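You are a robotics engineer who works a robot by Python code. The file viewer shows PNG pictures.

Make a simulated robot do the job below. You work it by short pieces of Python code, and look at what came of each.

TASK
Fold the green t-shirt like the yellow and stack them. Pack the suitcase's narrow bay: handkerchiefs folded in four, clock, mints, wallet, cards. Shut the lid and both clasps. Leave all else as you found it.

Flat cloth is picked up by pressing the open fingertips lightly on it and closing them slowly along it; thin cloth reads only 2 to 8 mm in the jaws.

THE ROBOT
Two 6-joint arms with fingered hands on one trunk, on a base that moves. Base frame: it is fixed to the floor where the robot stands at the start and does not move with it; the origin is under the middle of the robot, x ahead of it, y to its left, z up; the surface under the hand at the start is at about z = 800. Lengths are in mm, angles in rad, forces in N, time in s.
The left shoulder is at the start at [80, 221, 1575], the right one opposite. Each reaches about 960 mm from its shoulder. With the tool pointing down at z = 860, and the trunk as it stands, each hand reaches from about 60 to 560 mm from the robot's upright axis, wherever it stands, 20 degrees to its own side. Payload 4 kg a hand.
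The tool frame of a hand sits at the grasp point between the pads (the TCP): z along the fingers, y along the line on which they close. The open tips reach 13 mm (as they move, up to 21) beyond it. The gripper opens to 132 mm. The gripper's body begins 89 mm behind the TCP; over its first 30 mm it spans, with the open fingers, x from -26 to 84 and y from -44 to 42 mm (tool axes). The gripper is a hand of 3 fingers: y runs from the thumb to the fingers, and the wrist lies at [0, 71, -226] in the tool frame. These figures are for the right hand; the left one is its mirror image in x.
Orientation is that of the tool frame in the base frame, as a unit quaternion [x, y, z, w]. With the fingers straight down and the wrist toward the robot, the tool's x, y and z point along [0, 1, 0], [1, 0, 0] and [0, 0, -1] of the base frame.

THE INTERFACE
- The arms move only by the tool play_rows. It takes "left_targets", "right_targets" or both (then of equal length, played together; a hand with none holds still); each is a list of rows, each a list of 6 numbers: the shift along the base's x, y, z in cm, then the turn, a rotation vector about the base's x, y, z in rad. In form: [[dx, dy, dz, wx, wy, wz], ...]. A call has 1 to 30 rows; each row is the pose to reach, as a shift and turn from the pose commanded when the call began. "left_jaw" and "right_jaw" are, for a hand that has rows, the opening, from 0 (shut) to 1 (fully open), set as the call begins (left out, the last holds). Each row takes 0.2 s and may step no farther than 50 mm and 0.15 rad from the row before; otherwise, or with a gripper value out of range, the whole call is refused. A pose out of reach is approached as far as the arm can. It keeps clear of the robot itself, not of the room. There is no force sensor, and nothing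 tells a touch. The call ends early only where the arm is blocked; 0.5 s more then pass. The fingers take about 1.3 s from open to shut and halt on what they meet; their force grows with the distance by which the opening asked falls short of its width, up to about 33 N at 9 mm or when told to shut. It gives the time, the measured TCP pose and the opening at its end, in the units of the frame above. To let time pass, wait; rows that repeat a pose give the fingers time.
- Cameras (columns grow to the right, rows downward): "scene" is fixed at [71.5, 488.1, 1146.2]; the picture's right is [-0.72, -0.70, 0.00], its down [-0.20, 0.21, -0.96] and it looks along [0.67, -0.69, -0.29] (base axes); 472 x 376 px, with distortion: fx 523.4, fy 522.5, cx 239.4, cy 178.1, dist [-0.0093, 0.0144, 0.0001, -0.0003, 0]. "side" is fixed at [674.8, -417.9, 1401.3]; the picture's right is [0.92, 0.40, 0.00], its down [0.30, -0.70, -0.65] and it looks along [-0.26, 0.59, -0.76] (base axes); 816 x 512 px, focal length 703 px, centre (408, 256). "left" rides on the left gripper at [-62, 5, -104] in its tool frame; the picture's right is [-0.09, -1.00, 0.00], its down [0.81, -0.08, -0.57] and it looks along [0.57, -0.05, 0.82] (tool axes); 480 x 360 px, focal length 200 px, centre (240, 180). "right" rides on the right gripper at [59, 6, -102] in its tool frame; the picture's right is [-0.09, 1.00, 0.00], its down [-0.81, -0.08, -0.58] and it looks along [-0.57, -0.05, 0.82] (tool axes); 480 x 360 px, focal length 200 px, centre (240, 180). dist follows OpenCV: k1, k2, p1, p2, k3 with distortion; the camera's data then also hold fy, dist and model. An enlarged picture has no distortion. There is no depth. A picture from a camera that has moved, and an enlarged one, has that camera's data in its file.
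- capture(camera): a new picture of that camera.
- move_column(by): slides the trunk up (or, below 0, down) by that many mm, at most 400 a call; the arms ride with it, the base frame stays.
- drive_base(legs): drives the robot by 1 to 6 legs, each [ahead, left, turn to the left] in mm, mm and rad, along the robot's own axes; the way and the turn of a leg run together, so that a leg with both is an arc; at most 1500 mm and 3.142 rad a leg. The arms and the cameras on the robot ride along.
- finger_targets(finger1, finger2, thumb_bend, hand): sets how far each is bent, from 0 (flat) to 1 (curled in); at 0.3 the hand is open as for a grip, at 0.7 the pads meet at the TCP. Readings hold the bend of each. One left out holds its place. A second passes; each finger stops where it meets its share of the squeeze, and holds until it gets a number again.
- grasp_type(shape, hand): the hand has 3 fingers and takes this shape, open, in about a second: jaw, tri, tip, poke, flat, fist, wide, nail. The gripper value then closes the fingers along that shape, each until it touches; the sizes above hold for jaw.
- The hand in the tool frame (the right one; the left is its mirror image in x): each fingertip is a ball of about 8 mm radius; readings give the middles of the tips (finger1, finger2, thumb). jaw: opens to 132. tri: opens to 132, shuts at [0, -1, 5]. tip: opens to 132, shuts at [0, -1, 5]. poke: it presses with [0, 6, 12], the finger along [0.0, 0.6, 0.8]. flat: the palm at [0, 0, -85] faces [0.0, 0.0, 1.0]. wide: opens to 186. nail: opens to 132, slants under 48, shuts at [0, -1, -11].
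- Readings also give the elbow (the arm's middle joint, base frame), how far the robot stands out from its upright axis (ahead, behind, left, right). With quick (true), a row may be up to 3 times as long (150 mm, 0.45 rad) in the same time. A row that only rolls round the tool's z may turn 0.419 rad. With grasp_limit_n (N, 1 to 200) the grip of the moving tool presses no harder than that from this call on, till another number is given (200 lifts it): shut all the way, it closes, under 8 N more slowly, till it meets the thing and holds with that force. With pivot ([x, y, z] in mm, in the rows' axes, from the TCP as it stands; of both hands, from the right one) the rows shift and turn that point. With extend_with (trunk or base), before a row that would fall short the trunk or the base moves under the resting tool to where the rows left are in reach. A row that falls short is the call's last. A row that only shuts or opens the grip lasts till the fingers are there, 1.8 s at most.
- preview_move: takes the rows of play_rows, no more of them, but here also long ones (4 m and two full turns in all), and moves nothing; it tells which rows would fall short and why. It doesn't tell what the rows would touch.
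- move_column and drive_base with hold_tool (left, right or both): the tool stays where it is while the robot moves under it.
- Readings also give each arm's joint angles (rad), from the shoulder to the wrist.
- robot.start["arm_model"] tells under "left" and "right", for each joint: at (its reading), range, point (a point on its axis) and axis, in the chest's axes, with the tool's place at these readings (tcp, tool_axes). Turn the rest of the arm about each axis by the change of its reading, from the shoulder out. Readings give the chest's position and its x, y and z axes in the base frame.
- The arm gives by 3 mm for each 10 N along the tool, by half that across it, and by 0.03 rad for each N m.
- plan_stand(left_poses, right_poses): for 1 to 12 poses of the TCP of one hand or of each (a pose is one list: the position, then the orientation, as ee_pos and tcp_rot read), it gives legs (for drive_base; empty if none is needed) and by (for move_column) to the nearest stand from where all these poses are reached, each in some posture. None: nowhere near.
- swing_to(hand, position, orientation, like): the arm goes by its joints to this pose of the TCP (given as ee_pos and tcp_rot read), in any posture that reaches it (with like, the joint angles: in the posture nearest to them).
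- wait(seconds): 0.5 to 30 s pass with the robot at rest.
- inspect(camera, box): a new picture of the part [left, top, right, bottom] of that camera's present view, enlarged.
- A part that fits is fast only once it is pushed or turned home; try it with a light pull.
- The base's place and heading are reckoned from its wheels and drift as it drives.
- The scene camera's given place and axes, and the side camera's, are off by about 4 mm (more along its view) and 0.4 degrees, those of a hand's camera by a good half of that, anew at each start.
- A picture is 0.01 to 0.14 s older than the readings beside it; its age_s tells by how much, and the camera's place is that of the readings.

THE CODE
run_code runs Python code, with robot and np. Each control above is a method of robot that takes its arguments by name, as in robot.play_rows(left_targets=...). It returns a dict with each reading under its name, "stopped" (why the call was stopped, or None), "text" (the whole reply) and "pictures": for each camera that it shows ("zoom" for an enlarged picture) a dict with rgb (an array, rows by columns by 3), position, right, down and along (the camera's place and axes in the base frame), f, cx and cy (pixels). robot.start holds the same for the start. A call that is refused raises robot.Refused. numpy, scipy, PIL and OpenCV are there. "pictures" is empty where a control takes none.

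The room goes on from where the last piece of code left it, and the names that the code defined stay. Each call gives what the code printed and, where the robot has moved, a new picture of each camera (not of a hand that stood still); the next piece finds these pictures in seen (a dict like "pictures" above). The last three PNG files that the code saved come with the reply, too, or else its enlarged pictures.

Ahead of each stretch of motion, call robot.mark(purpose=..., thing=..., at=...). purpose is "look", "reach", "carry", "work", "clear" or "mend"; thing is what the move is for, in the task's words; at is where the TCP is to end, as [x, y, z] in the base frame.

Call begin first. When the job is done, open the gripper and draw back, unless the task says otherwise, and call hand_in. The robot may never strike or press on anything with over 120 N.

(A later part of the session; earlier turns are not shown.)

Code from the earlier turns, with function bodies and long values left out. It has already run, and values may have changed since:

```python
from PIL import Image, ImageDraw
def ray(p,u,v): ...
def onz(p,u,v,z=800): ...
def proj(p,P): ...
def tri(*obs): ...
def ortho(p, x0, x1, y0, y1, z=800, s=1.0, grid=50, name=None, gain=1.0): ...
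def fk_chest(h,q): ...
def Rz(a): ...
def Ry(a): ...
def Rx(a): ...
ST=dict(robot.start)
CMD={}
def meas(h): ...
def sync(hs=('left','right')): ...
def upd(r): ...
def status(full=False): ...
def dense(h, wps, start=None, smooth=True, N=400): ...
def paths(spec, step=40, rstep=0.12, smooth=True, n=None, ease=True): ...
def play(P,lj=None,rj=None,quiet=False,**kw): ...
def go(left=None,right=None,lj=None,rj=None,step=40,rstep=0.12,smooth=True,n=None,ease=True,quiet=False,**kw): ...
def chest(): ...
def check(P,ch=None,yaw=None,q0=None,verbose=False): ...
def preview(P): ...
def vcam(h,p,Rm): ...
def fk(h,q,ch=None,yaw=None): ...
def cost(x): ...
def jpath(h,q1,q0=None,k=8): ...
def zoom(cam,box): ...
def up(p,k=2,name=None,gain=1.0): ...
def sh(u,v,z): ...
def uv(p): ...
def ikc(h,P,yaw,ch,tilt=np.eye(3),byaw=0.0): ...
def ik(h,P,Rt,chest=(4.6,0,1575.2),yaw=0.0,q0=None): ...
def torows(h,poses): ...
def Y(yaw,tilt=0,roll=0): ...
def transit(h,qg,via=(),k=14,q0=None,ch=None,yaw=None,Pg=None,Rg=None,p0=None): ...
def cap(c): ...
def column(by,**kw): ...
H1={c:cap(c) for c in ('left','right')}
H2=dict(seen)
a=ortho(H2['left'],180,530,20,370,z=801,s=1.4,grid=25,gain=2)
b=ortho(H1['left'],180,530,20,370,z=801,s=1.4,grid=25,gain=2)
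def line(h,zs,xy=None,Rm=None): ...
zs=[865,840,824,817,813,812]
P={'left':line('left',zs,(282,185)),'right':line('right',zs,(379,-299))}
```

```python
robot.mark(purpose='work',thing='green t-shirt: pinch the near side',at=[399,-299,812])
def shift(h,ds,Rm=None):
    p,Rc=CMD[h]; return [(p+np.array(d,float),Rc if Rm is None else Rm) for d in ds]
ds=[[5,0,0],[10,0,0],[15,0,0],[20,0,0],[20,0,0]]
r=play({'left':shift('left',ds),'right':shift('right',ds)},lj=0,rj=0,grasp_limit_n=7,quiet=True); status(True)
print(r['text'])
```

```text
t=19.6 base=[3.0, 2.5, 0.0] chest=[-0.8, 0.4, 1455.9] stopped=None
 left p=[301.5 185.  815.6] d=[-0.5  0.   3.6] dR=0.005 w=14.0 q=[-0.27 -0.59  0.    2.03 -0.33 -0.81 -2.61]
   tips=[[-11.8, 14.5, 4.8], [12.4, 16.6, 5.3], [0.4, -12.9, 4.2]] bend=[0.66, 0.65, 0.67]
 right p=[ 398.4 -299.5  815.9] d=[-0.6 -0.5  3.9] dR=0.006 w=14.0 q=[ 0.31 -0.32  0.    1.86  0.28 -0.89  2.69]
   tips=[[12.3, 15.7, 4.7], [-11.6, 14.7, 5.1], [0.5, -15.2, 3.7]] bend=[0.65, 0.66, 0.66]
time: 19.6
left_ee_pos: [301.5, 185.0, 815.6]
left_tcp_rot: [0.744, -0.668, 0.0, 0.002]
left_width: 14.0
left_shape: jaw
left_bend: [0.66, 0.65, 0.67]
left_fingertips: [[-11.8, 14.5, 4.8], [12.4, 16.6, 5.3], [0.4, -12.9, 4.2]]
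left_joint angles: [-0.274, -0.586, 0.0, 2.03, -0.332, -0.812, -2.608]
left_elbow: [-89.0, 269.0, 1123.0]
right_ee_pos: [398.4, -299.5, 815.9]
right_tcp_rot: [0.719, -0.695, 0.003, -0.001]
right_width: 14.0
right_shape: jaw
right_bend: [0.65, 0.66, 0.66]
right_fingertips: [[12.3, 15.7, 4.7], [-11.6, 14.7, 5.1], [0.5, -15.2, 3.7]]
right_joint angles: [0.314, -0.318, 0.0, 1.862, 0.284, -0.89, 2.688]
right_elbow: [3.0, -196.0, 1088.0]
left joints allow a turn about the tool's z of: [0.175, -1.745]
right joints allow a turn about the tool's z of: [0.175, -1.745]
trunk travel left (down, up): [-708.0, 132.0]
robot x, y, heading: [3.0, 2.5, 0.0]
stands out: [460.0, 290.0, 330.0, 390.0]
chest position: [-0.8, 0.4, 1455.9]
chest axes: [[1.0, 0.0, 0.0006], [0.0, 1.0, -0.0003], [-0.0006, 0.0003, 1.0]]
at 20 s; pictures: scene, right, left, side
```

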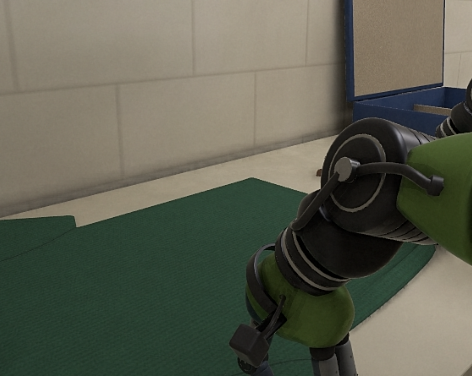

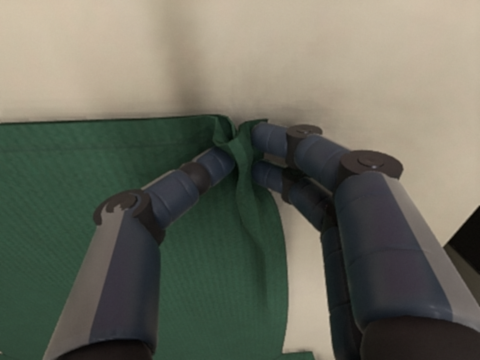

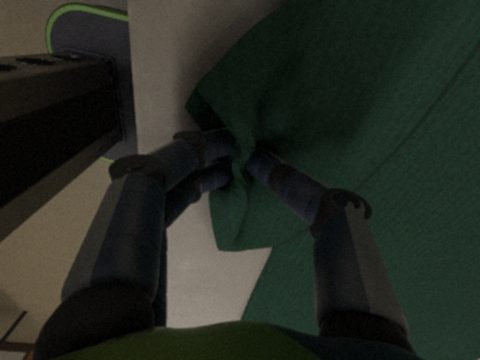

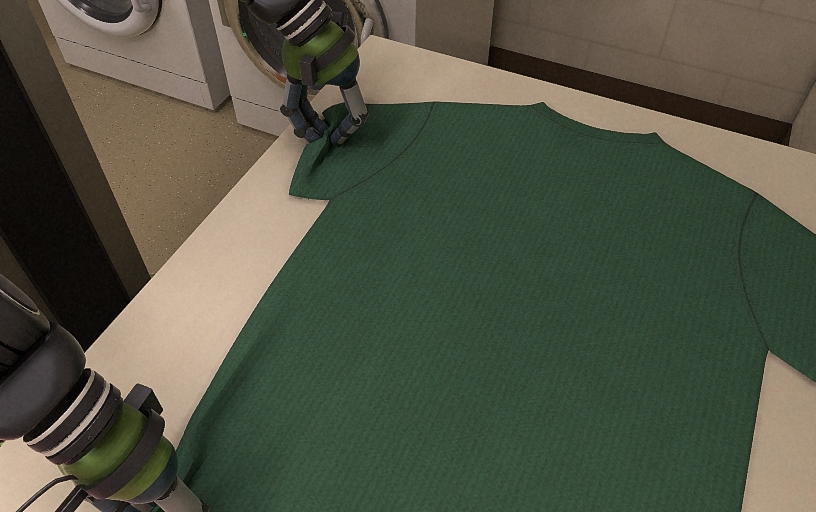

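```python
robot.mark(purpose='work',thing='green t-shirt: fold the near side in',at=[497,-301,826])
def arc(p0,p1,H,ts,Rm):
    p0=np.array(p0,float); p1=np.array(p1,float)
    out=[]
    for t in ts:
        s=(1-np.cos(np.pi*t))/2; s=0.5*s+0.5*t
        out.append((p0+(p1-p0)*s+[0,0,H*np.sin(np.pi*t)],Rm))
    return out
A0={'left':np.array([302,185,815.]),'right':np.array([399,-299,815.])}
A1={'left':np.array([624,176,828.]),'right':np.array([497,-302,826.])}
HH={'left':128,'right':36}
ts=np.linspace(0,0.5,8)[1:]
P={h:[CMD[h],CMD[h]]+arc(A0[h],A1[h],HH[h],ts,CMD[h][1]) for h in A0}
check(P)
r=play(P,lj=0,rj=0,grasp_limit_n=200,quiet=True); status(True)
```

```text
left rows 9 max err 0.0 max dq 0.09 q end [-0.15 -0.13  0.    2.09 -0.17 -1.28 -2.9 ]
right rows 9 max err 0.0 max dq 0.03 q end [ 0.27 -0.18  0.    1.87  0.23 -1.02  2.79]
t=23.1 base=[3.0, 2.5, 0.0] chest=[1.8, -0.2, 1455.8] stopped=None
 left p=[462.6 180.4 949.9] d=[-0.4 -0.1  0.4] dR=0.008 w=0.0 q=[-0.15 -0.14  0.    2.11 -0.17 -1.3  -2.9 ]
   tips=[[-12.0, 4.4, 4.9], [12.1, 4.0, 4.6], [-0.2, -8.1, 3.1]] bend=[0.72, 0.72, 0.72]
 right p=[ 446.8 -300.4  856.7] d=[-1.2  0.1  0.2] dR=0.005 w=2.1 q=[ 0.27 -0.2   0.    1.89  0.22 -1.02  2.79]
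   tips=[[11.6, 3.2, 4.4], [-12.3, 2.7, 5.0], [0.0, -11.5, 2.5]] bend=[0.72, 0.72, 0.67]
at 23 s; pictures: scene, right, left, side
```

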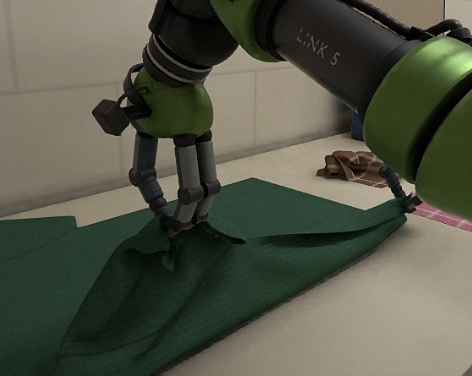

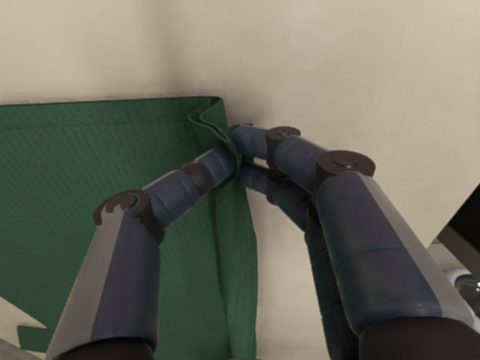

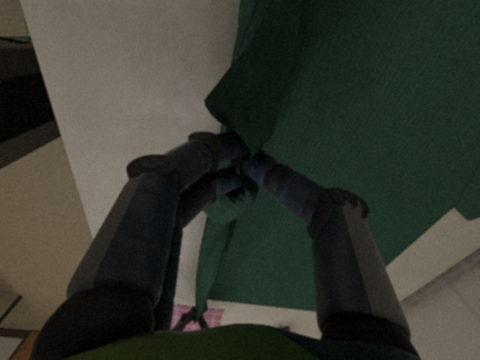

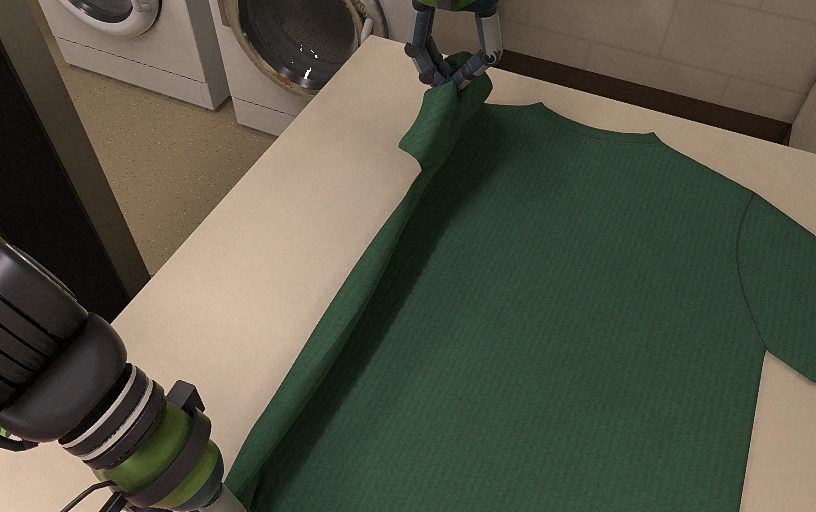

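```python
ts=np.linspace(0.5,1,8)[1:]
P={h:arc(A0[h],A1[h],HH[h],ts,CMD[h][1]) for h in A0}
r=play(P)
def tops(z=804,x0=350,x1=950,y0=-400,y1=430,s=1.1,name='top.png',cam='side',gain=1.7):
    return ortho(cap(cam),x0,x1,y0,y1,z=z,s=s,name=name,gain=gain)
_=tops()
```

```text
t=28.2 base=[3.0, 2.5, 0.0] chest=[2.8, -0.3, 1455.7] stopped=None
 left p=[623.2 175.4 828.3] d=[-0.8 -0.6  0.3] dR=0.008 w=0.0 q=[-0.11  0.26  0.    1.28 -0.18 -0.87 -2.86]
 right p=[ 495.7 -302.2  826.3] d=[-1.3 -0.2  0.3] dR=0.003 w=2.1 q=[ 0.24 -0.08  0.    1.68  0.21 -0.93  2.8 ]
at 29 s; pictures: scene, right, left, side, top.png
```

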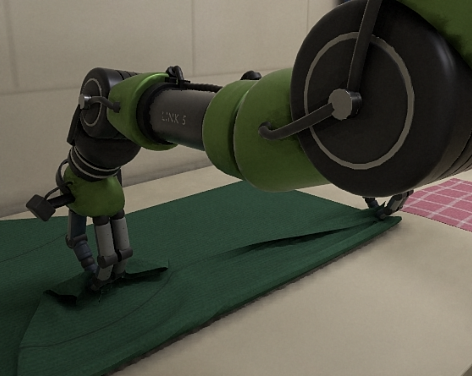

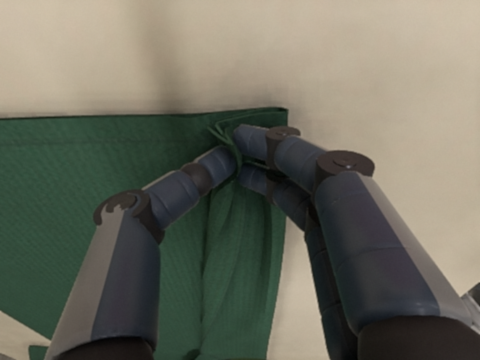

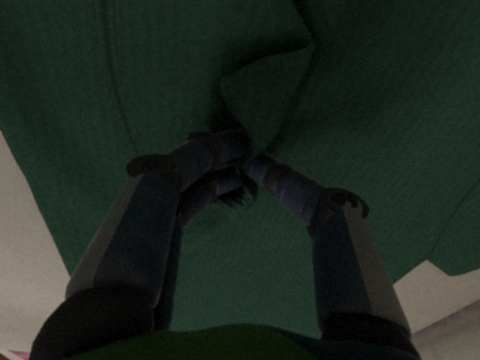

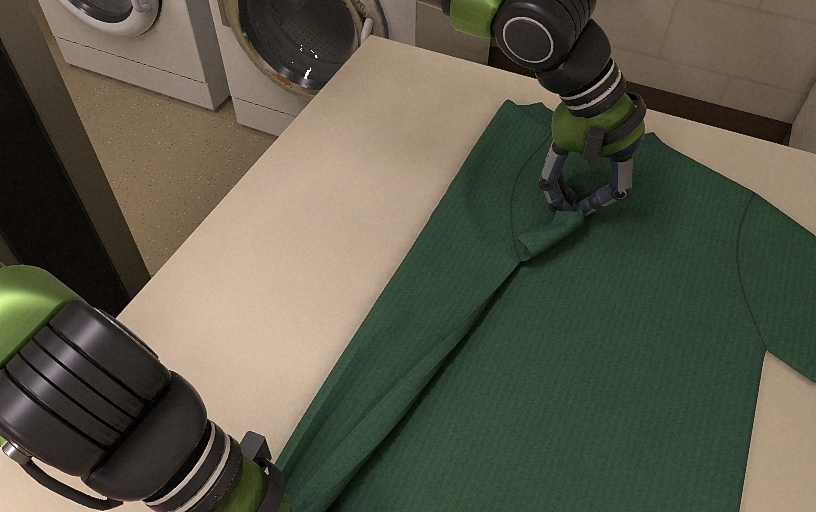

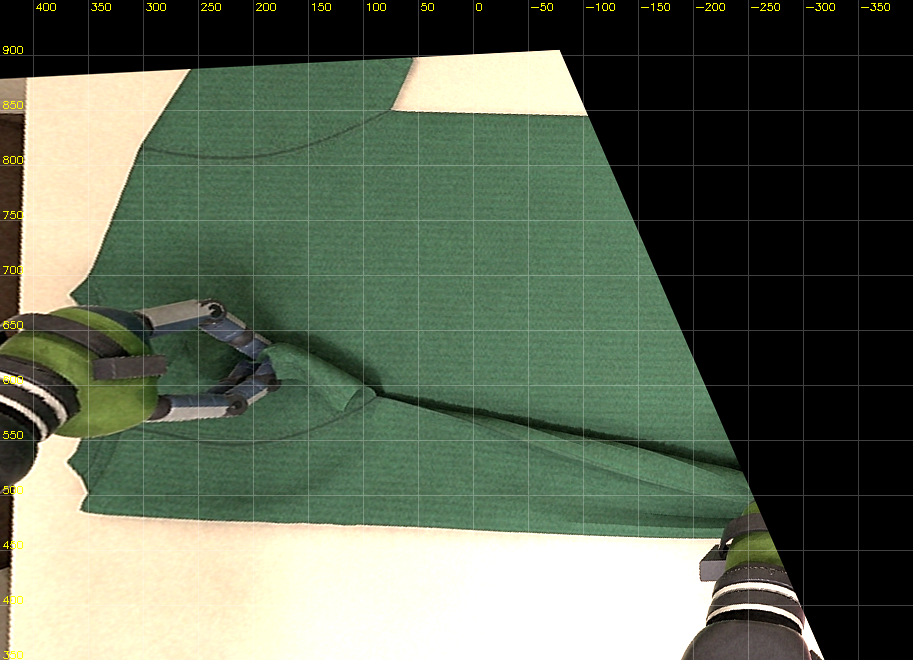

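```python
print(onz(seen['right'],288,107,806))
robot.mark(purpose='clear',thing='green t-shirt',at=[560,-305,900])
ds=[[6,0,2],[16,0,5],[28,0,12],[40,0,28],[52,0,52],[60,0,74]]
P={'left':shift('left',ds),'right':shift('right',ds)}; check(P)
r=play(P,lj=0.36,rj=0.36)
_=tops()
```

```text
[ 468.01 -323.93  806.  ]
left rows 6 max err 0.0 max dq 0.05 q end [-0.1   0.44  0.    1.23 -0.15 -0.98 -2.9 ]
right rows 6 max err 0.0 max dq 0.06 q end [ 0.2   0.1   0.    1.7   0.17 -1.12  2.88]
t=31.0 base=[3.0, 2.5, 0.0] chest=[3.9, -0.4, 1455.8] stopped=None
 left p=[684.  176.3 901.8] d=[ 0.   0.3 -0.2] dR=0.007 w=47.9 q=[-0.1   0.43  0.    1.25 -0.15 -1.   -2.9 ]
 right p=[ 556.1 -302.4  899.4] d=[-0.9 -0.4 -0.6] dR=0.003 w=48.6 q=[ 0.2   0.08  0.    1.72  0.17 -1.12  2.88]
at 31 s; pictures: scene, right, left, side, top.png
```

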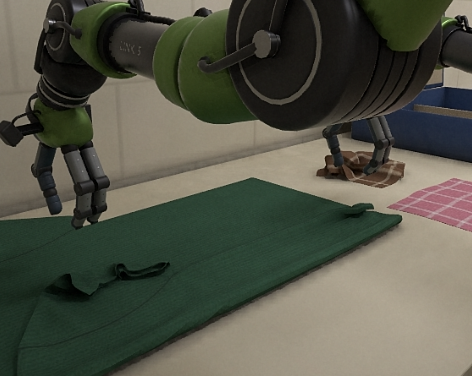

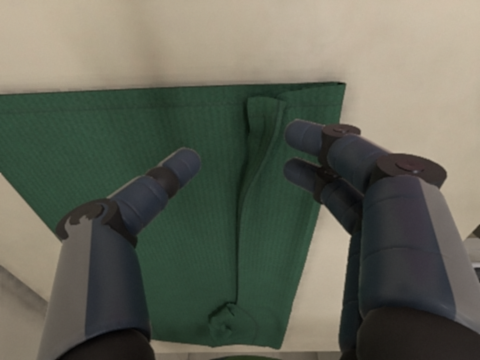

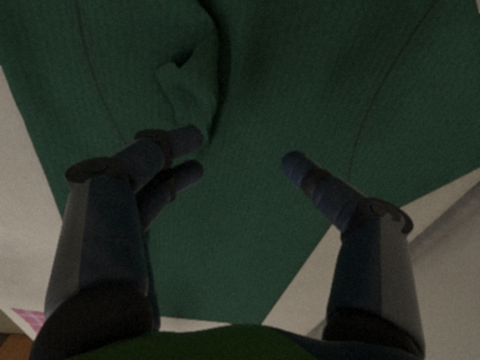

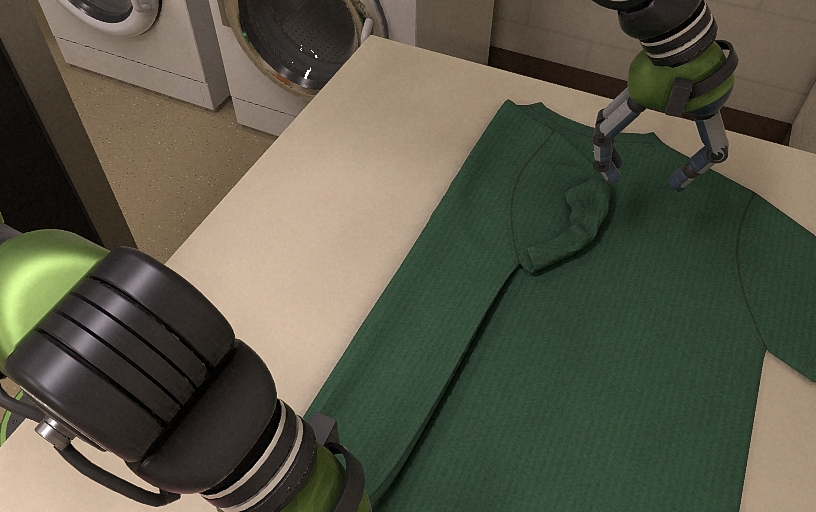

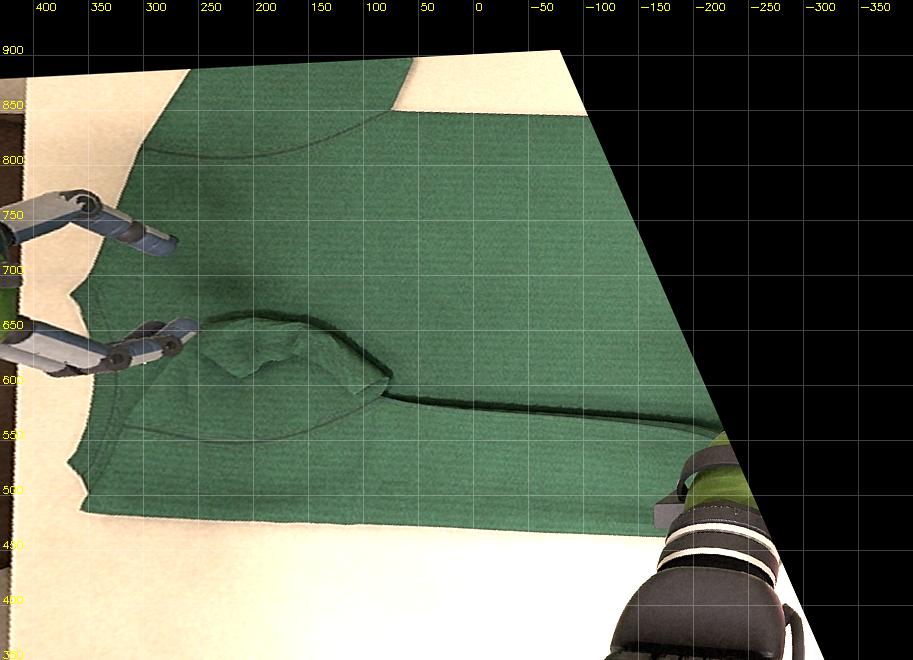

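```python
Za=zoom('scene',[20,230,200,340]); Zb=zoom('side',[490,150,650,290]); Zc=zoom('scene',[310,180,420,250])
Image.fromarray(np.hstack([up(Za,1,None,2.2),up(Zc,1,None,2.2)])).save('a.png'); _=up(Zb,1,'b.png',2)
_=ortho(seen['right'],430,900,-400,-100,z=806,s=2,grid=25,name='c.png',gain=1.5)
```

```text
at 31 s; pictures: a.png, b.png, c.png
```

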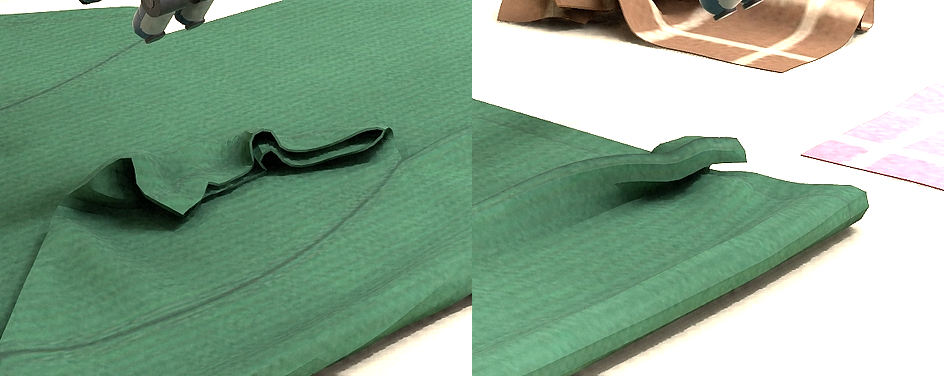

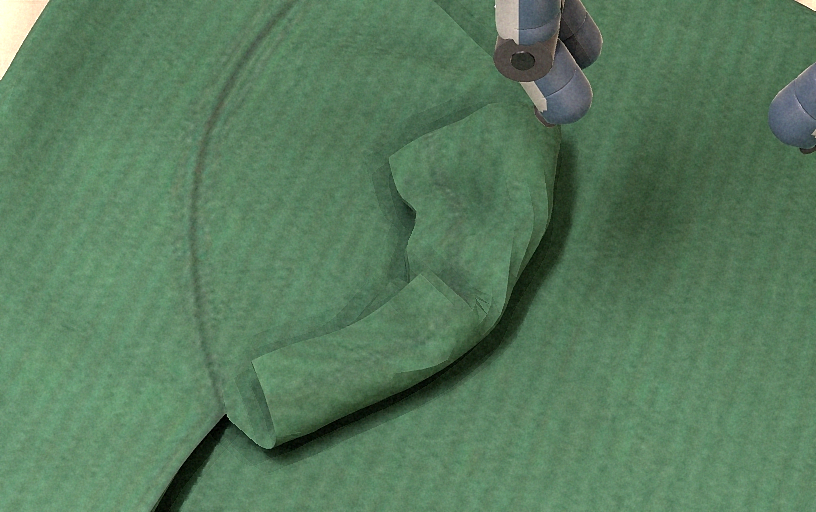

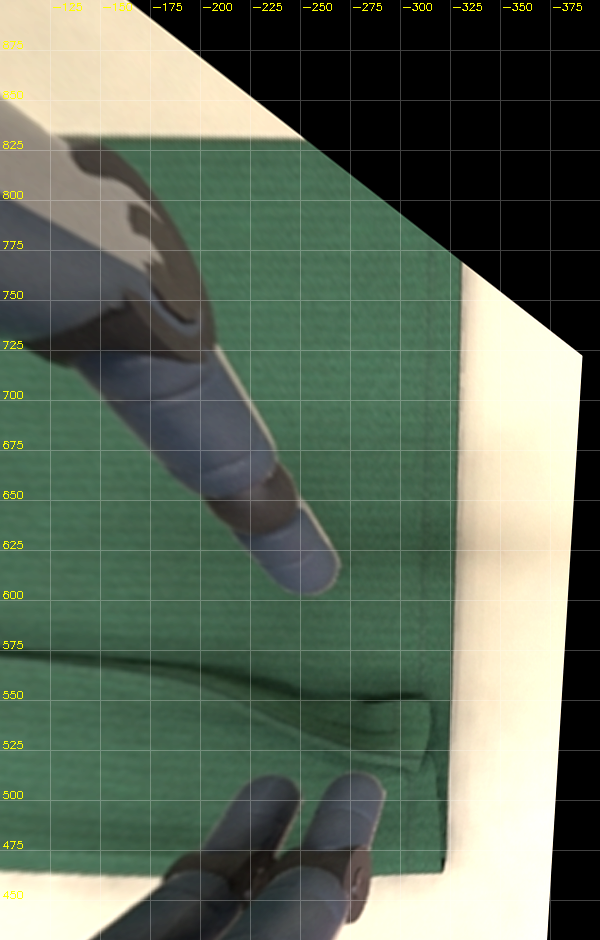

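```python
robot.mark(purpose='work',thing='green t-shirt: smooth the cuff and hem corner flat',at=[645,-300,850])
WL=[([636,172,860],None),([628,172,823],None),([670,170,821],None),([715,168,823],None),([738,166,850],None)]
WR=[([540,-297,860],None),([536,-297,824],None),([575,-298,822],None),([620,-299,823],None),([645,-300,850],None)]
P=paths({'left':WL,'right':WR},step=22); check(P); preview(P)
```

```text
left rows 12 max err 0.0 max dq 0.15 q end [-0.1   0.68  0.    0.65 -0.22 -0.67 -2.81]
right rows 12 max err 0.0 max dq 0.08 q end [ 0.16  0.33  0.    1.23  0.16 -0.89  2.88]
every row is in reach
left fingertips at the last pose, as now bent (base frame): [[704.0, 175.0, 845.0], [706.0, 151.0, 845.0], [770.0, 170.0, 846.0]]
right fingertips at the last pose, as now bent (base frame): [[612.0, -313.0, 845.0], [611.0, -289.0, 845.0], [677.0, -299.0, 846.0]]
at 31 s; pictures: scene, side
```

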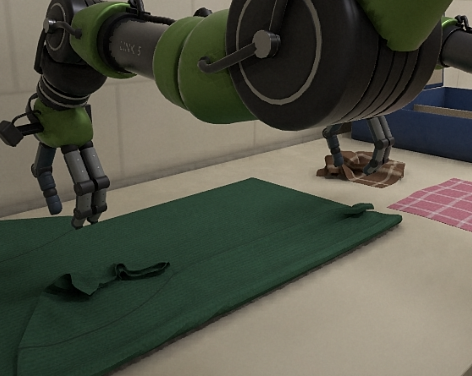

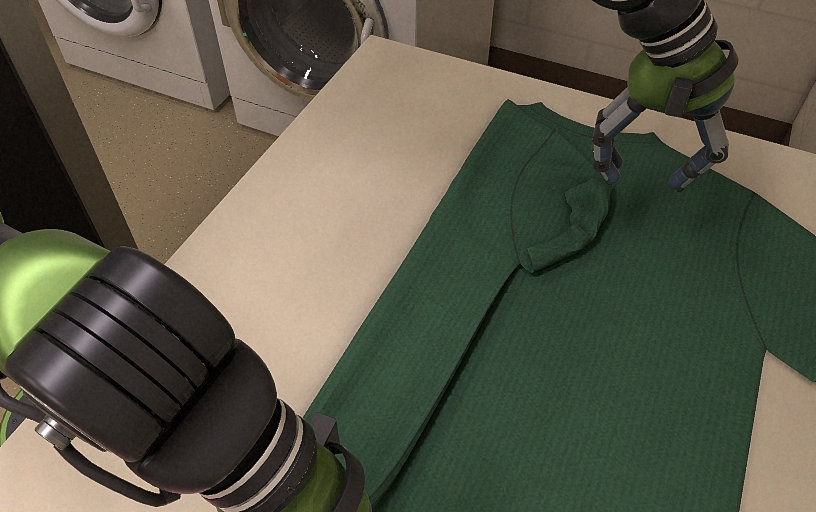

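```python
def rows(h,pts,Rm=None): return [(np.array(p,float),CMD[h][1] if Rm is None else Rm) for p in pts]
PL=rows('left',[[662,174,890],[638,172,866],[629,172,838],[628,172,823],[634,172,821],[652,171,821],[672,170,821],[692,169,821],[712,168,822],[728,167,828],[738,166,850]])
PR=rows('right',[[548,-300,888],[540,-298,864],[537,-297,838],[537,-297,824],[543,-297,822],[560,-298,822],[580,-298,822],[600,-299,822],[620,-299,823],[636,-300,830],[646,-300,852]])
r=play({'left':PL,'right':PR},lj=0.52,rj=0.52)
_=tops()
```

```text
t=34.8 base=[3.0, 2.5, 0.0] chest=[4.7, -0.5, 1455.8] stopped=None
 left p=[736.7 166.5 850.5] d=[-1.3  0.5  0.5] dR=0.008 w=68.2 q=[-0.1   0.66  0.    0.72 -0.21 -0.7  -2.82]
 right p=[ 644.6 -299.9  852.6] d=[-1.4  0.1  0.6] dR=0.003 w=67.9 q=[ 0.16  0.32  0.    1.27  0.16 -0.9   2.89]
at 35 s; pictures: scene, right, left, side, top.png
```

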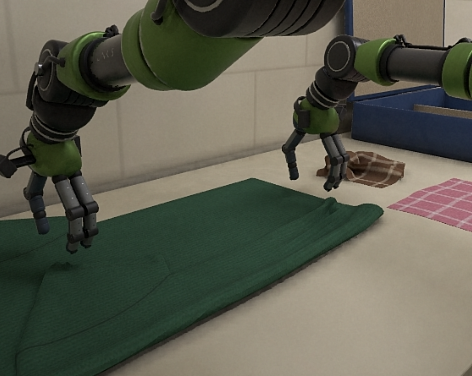

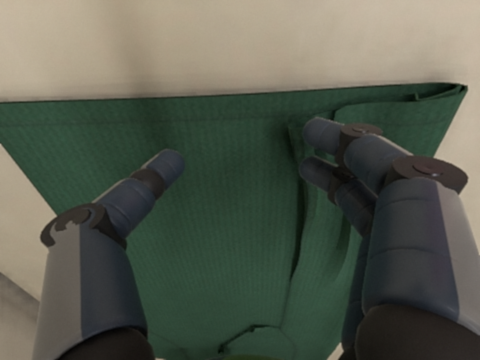

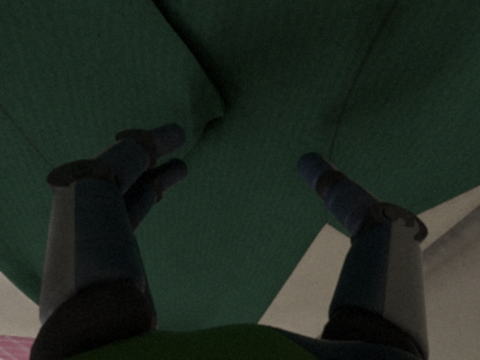

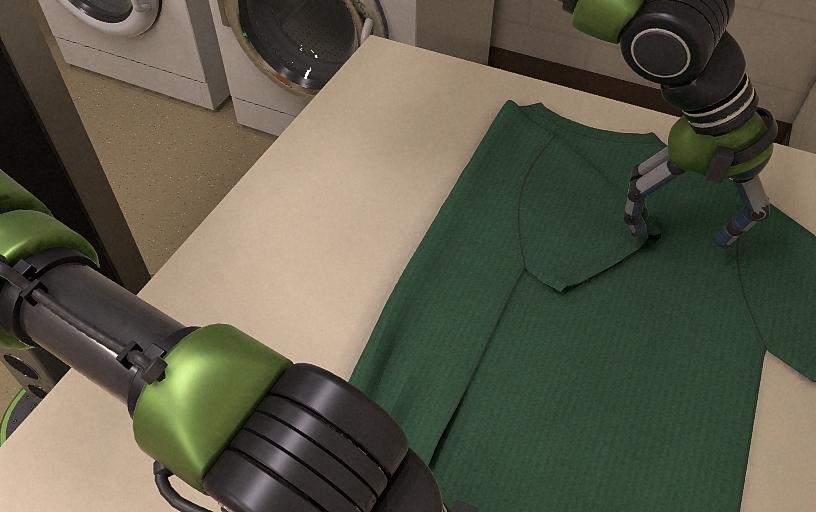

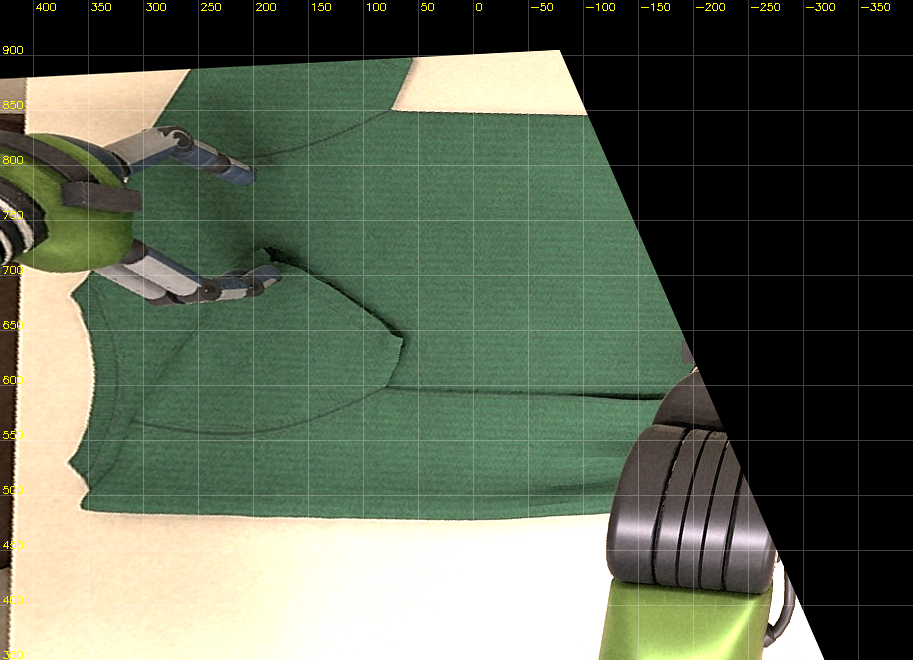

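```python
Zc=zoom('scene',[280,170,400,266]); _=up(Zc,2,'a.png',2.0)
Zd=zoom('right',[270,50,480,207]); _=up(Zd,2,'b.png',1.8)
_=ortho(seen['right'],430,900,-400,-100,z=806,s=2,grid=25,name='c.png',gain=1.5)
print(onz(seen['right'],468,86,810), tri((seen['right'],468,86),(seen['scene'],383,211)))
```

```text
[ 497.49 -321.7   810.  ] (array([ 502.5 , -323.2 ,  815.41]), [0.5, 0.5])
at 35 s; pictures: a.png, b.png, c.png
```

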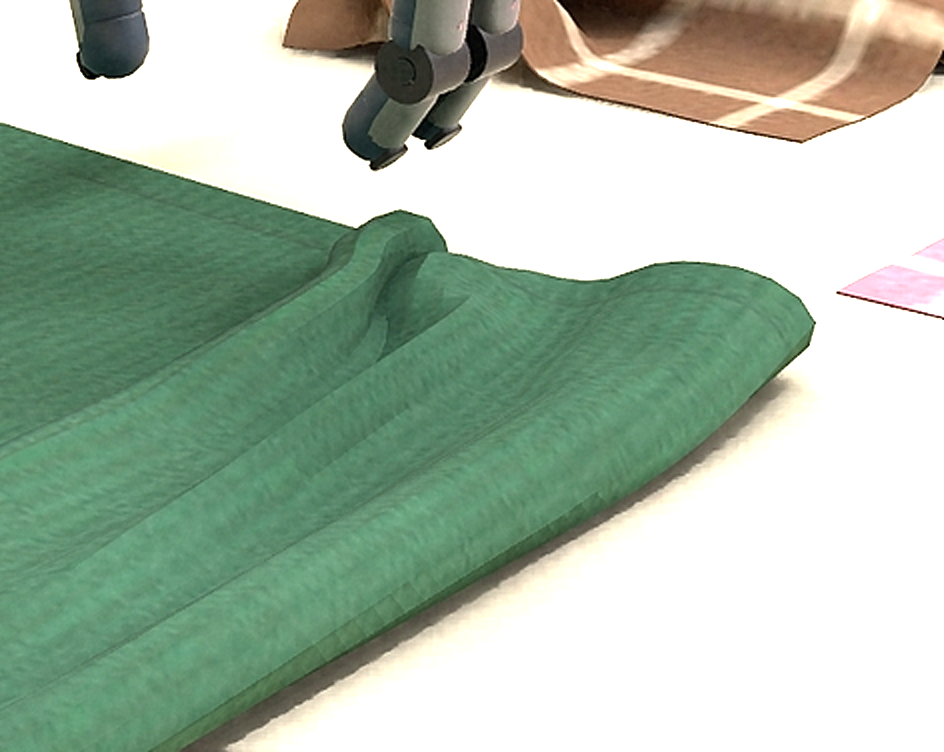

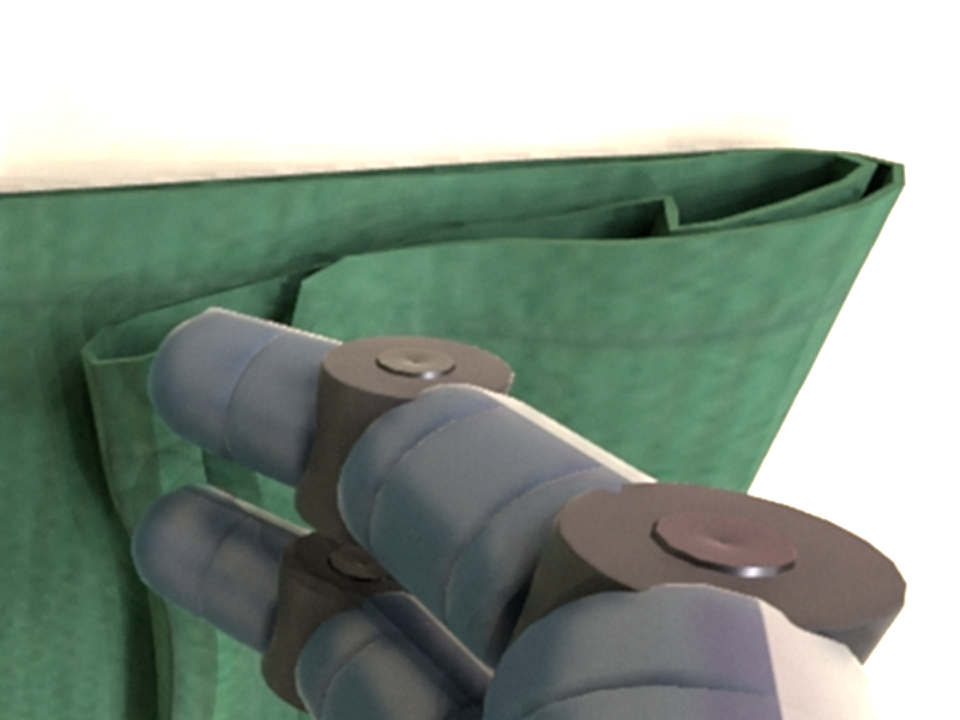

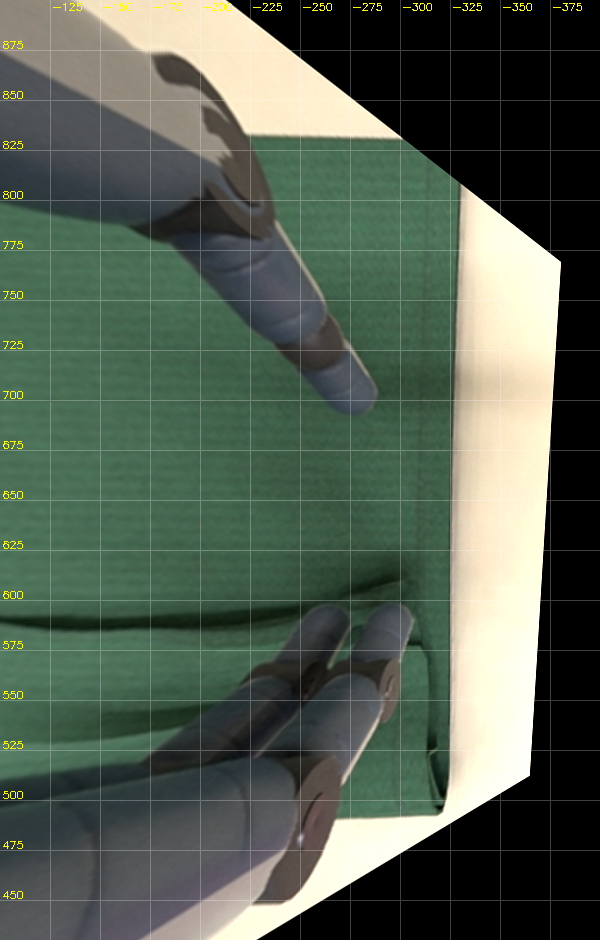

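```python
for a in [(85,350),(100,325),(340,258),(300,282),(903,170)]:
    print(a,[onz(Zd,a[0]/2,a[1]/2,z).round(1).tolist() for z in (805,815,825)],(2*proj(Zc,[onz(Zd,a[0]/2,a[1]/2,z) for z in (805,815,825)])[0]).round().tolist())
Ze=zoom('right',[240,90,400,210]); _=up(Ze,2,'a.png',1.8)
Zf=zoom('right',[240,180,400,300]); _=up(Zf,2,'b.png',1.8)
```

```text
(85, 350) [[609.0, -300.1, 805.0], [611.3, -303.9, 815.0], [613.6, -307.7, 825.0]] [[362.0, 279.0], [365.0, 234.0], [369.0, 190.0]]
(100, 325) [[607.0, -304.1, 805.0], [609.4, -307.6, 815.0], [611.8, -311.1, 825.0]] [[379.0, 277.0], [381.0, 232.0], [383.0, 188.0]]
(340, 258) [[571.2, -312.3, 805.0], [576.1, -315.3, 815.0], [581.0, -318.2, 825.0]] [[522.0, 304.0], [514.0, 257.0], [506.0, 210.0]]
(300, 282) [[576.5, -309.0, 805.0], [581.0, -312.2, 815.0], [585.6, -315.4, 825.0]] [[496.0, 302.0], [489.0, 255.0], [483.0, 209.0]]
(903, 170) [[492.3, -319.9, 805.0], [502.7, -322.3, 815.0], [513.0, -324.8, 825.0]] [[836.0, 380.0], [804.0, 325.0], [772.0, 270.0]]
at 35 s; pictures: a.png, b.png
```

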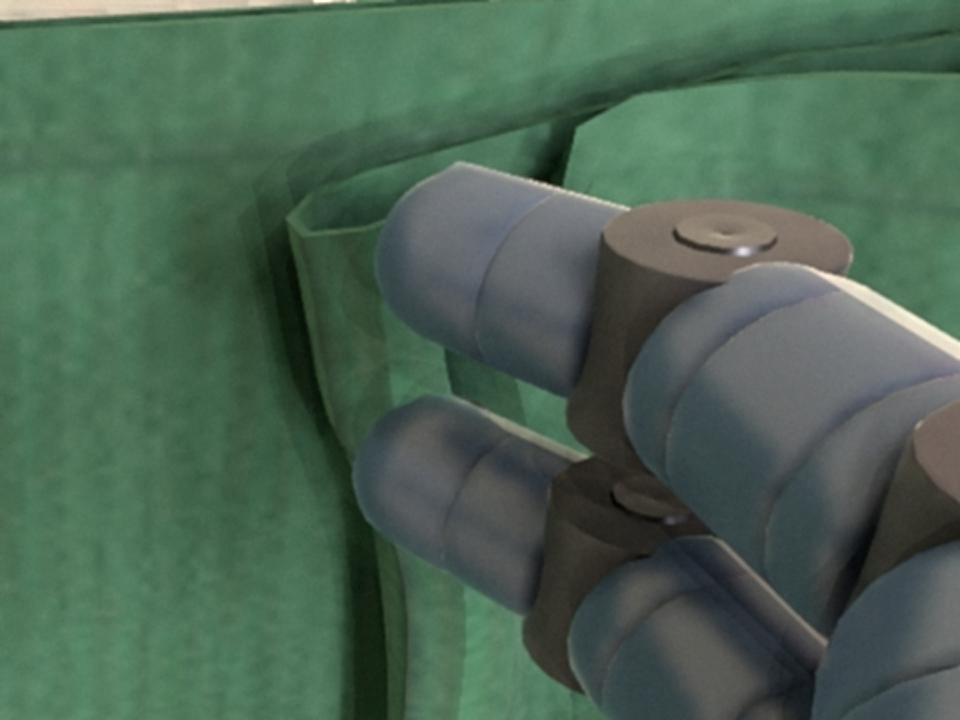

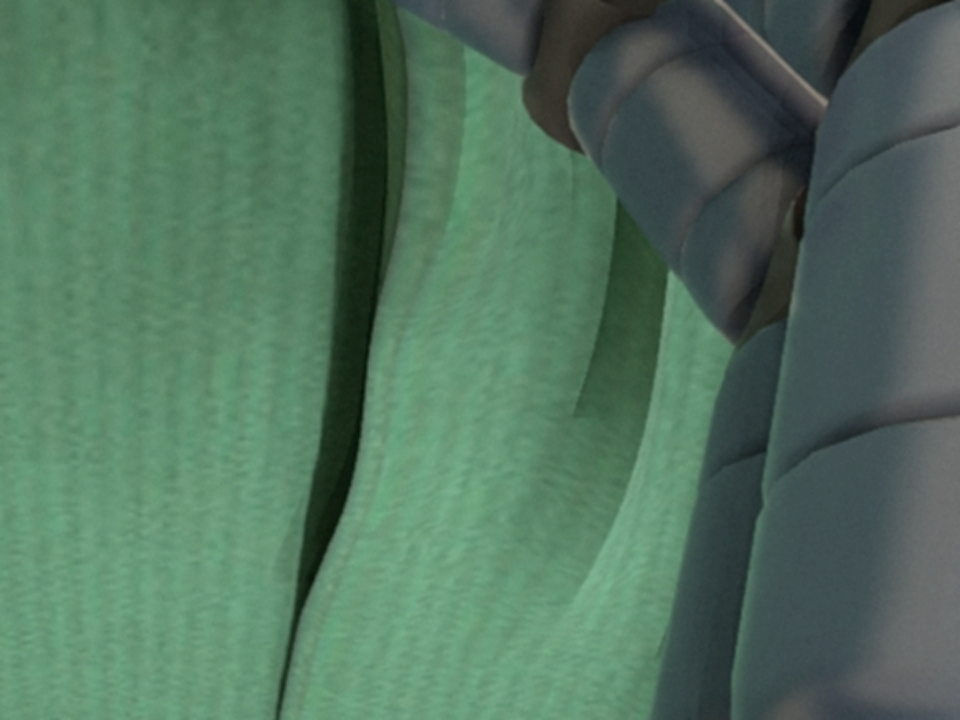

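```python
robot.mark(purpose='mend',thing='green t-shirt: hem end of the near fold',at=[601,-287,819])
r=play({'right':rows('right',[[622,-292,856],[603,-287,848],[601,-287,832],[601,-287,821],[601,-287,819]])},rj=0.29,quiet=True)
status()
Zd=zoom('right',[140,60,380,240]); _=up(Zd,1.5,'a.png',1.6)
r=play({'right':shift('right',[[0,0,0]]*4)},rj=0,grasp_limit_n=7,quiet=True); status(True)
```

```text
t=36.3 base=[3.0, 2.5, 0.0] chest=[4.2, -0.4, 1455.8] stopped=None
 left p=[736.7 166.1 850.6] d=[-1.3  0.1  0.6] dR=0.007 w=68.2 q=[-0.1   0.66  0.    0.71 -0.21 -0.7  -2.82]
 right p=[ 599.6 -287.1  820. ] d=[-1.4 -0.1  1. ] dR=0.005 w=37.4 q=[ 0.15  0.2   0.    1.34  0.15 -0.86  2.9 ]
t=38.4 base=[3.0, 2.5, 0.0] chest=[4.0, -0.2, 1455.8] stopped=None
 left p=[736.7 166.2 850.5] d=[-1.3  0.2  0.5] dR=0.007 w=68.2 q=[-0.1   0.66  0.    0.71 -0.21 -0.7  -2.82]
   tips=[[-11.8, 42.2, 4.8], [11.8, 42.2, 5.0], [0.1, -43.8, 4.3]] bend=[0.49, 0.49, 0.49]
 right p=[ 599.7 -287.1  820.7] d=[-1.3 -0.1  1.7] dR=0.003 w=0.0 q=[ 0.15  0.2   0.    1.35  0.15 -0.86  2.9 ]
   tips=[[11.7, 8.8, 7.2], [-12.9, 7.5, 6.8], [0.0, -9.1, 5.5]] bend=[0.69, 0.69, 0.7]
at 39 s; pictures: scene, right, side, a.png
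```

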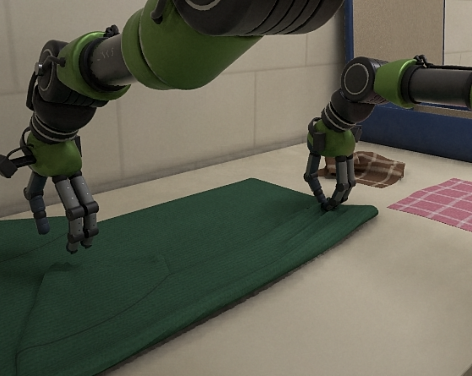

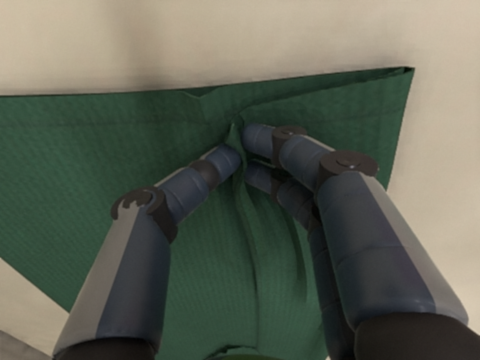

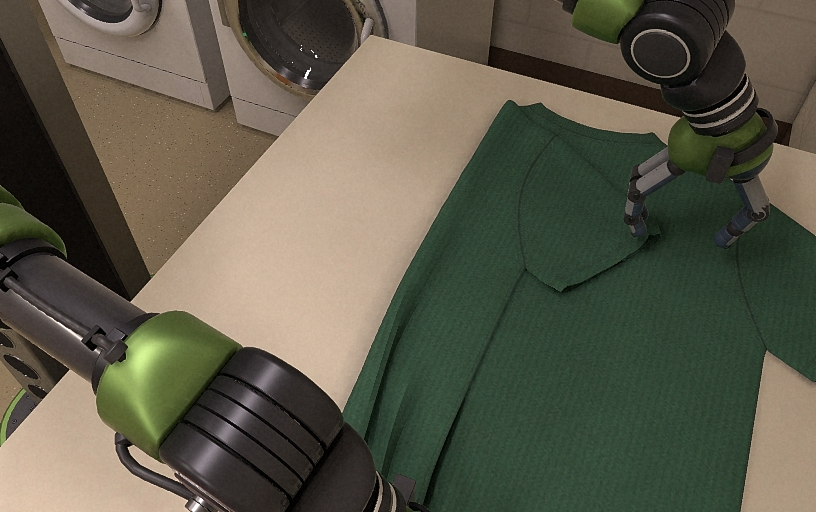

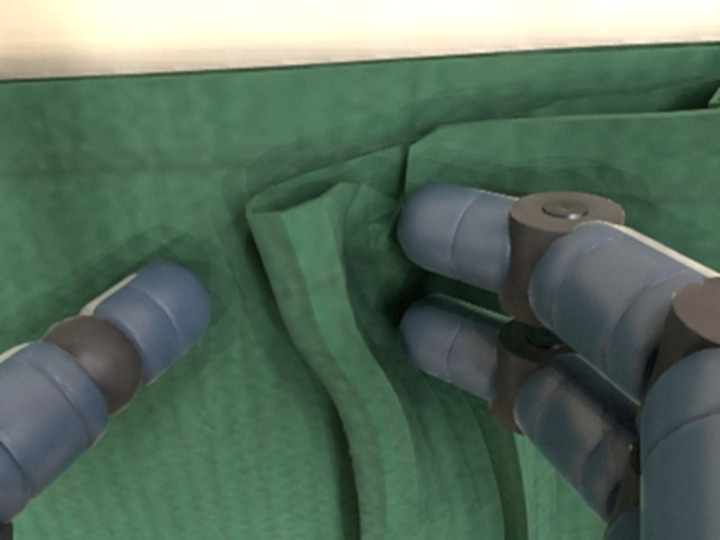

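```python
r=play({'right':rows('right',[[601,-287,819],[598,-288,830],[585,-290,848],[562,-293,868],[535,-296,884]])},rj=0,grasp_limit_n=200,quiet=True); status(True)
Zc=zoom('scene',[280,150,420,266]); _=up(Zc,1.5,'a.png',2.0)
```

```text
t=40.5 base=[3.0, 2.5, 0.0] chest=[4.3, -0.4, 1455.8] stopped=None
 left p=[737.  166.2 850.2] d=[-1.   0.2  0.2] dR=0.008 w=68.2 q=[-0.1   0.66  0.    0.71 -0.21 -0.7  -2.82]
   tips=[[-11.8, 42.2, 4.8], [11.8, 42.2, 5.0], [0.1, -43.8, 4.3]] bend=[0.49, 0.49, 0.49]
 right p=[ 534.  -295.9  884.7] d=[-1.   0.1  0.7] dR=0.003 w=0.0 q=[ 0.2   0.02  0.    1.75  0.17 -1.09  2.88]
   tips=[[11.3, 6.1, 6.2], [-12.7, 6.4, 5.6], [-0.5, -4.8, 4.1]] bend=[0.71, 0.71, 0.7]
at 41 s; pictures: scene, right, side, a.png
```

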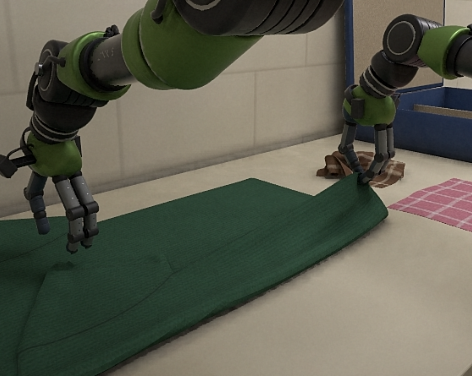

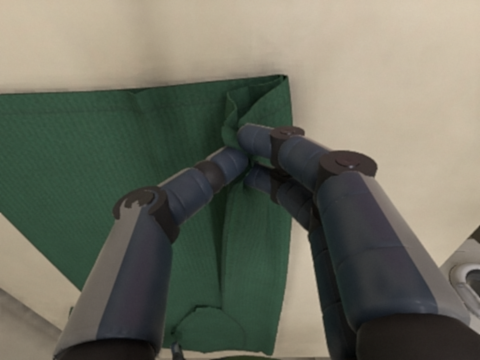

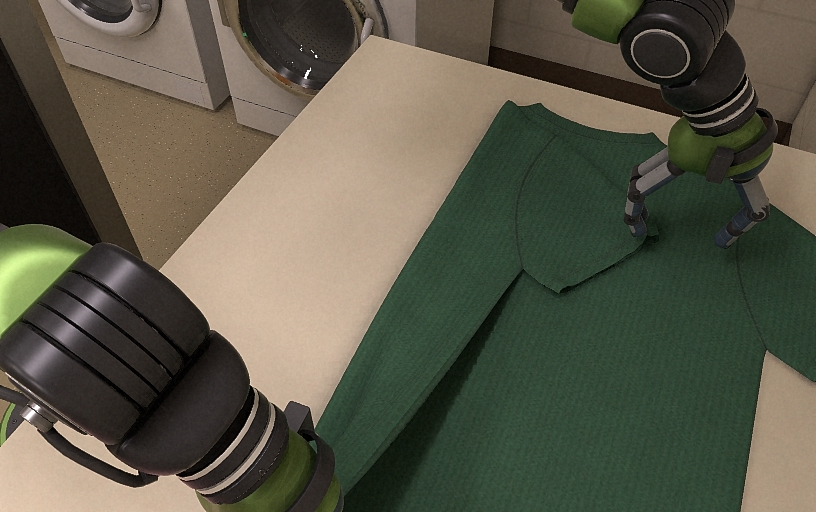

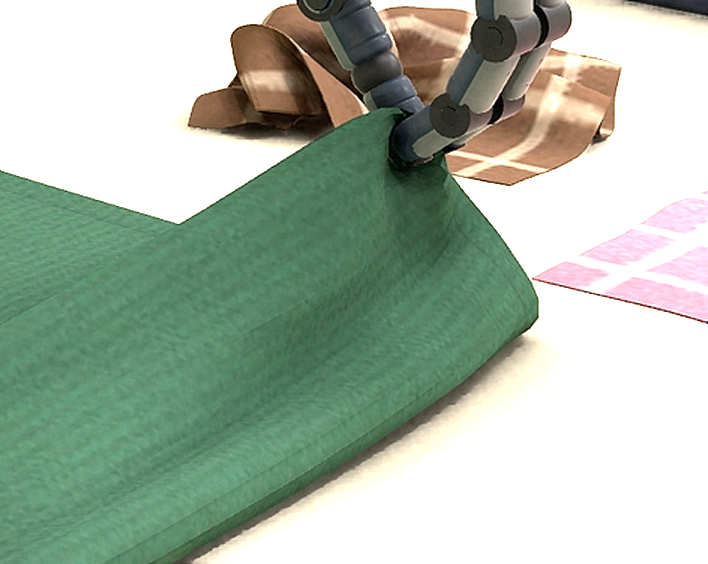

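```python
print(tri((seen['right'],288,77),(Zc,539/1.5,312/1.5)))
r=play({'right':rows('right',[[505,-297,894],[475,-298,898],[450,-298,896],[435,-298,892]])},quiet=True); status()
Zc=zoom('scene',[300,150,440,266]); _=up(Zc,1.5,'a.png',2.0)
```

```text
(array([ 494.47, -325.91,  811.04]), [1.4, 1.4])
t=42.8 base=[3.0, 2.5, 0.0] chest=[3.6, -0.4, 1455.8] stopped=None
 left p=[736.8 166.2 850.5] d=[-1.2  0.2  0.5] dR=0.008 w=68.2 q=[-0.1   0.66  0.    0.7  -0.21 -0.7  -2.82]
 right p=[ 433.7 -297.7  893. ] d=[-1.3  0.3  1. ] dR=0.003 w=0.0 q=[ 0.27 -0.24  0.    2.03  0.22 -1.12  2.81]
at 43 s; pictures: scene, right, side, a.png
```

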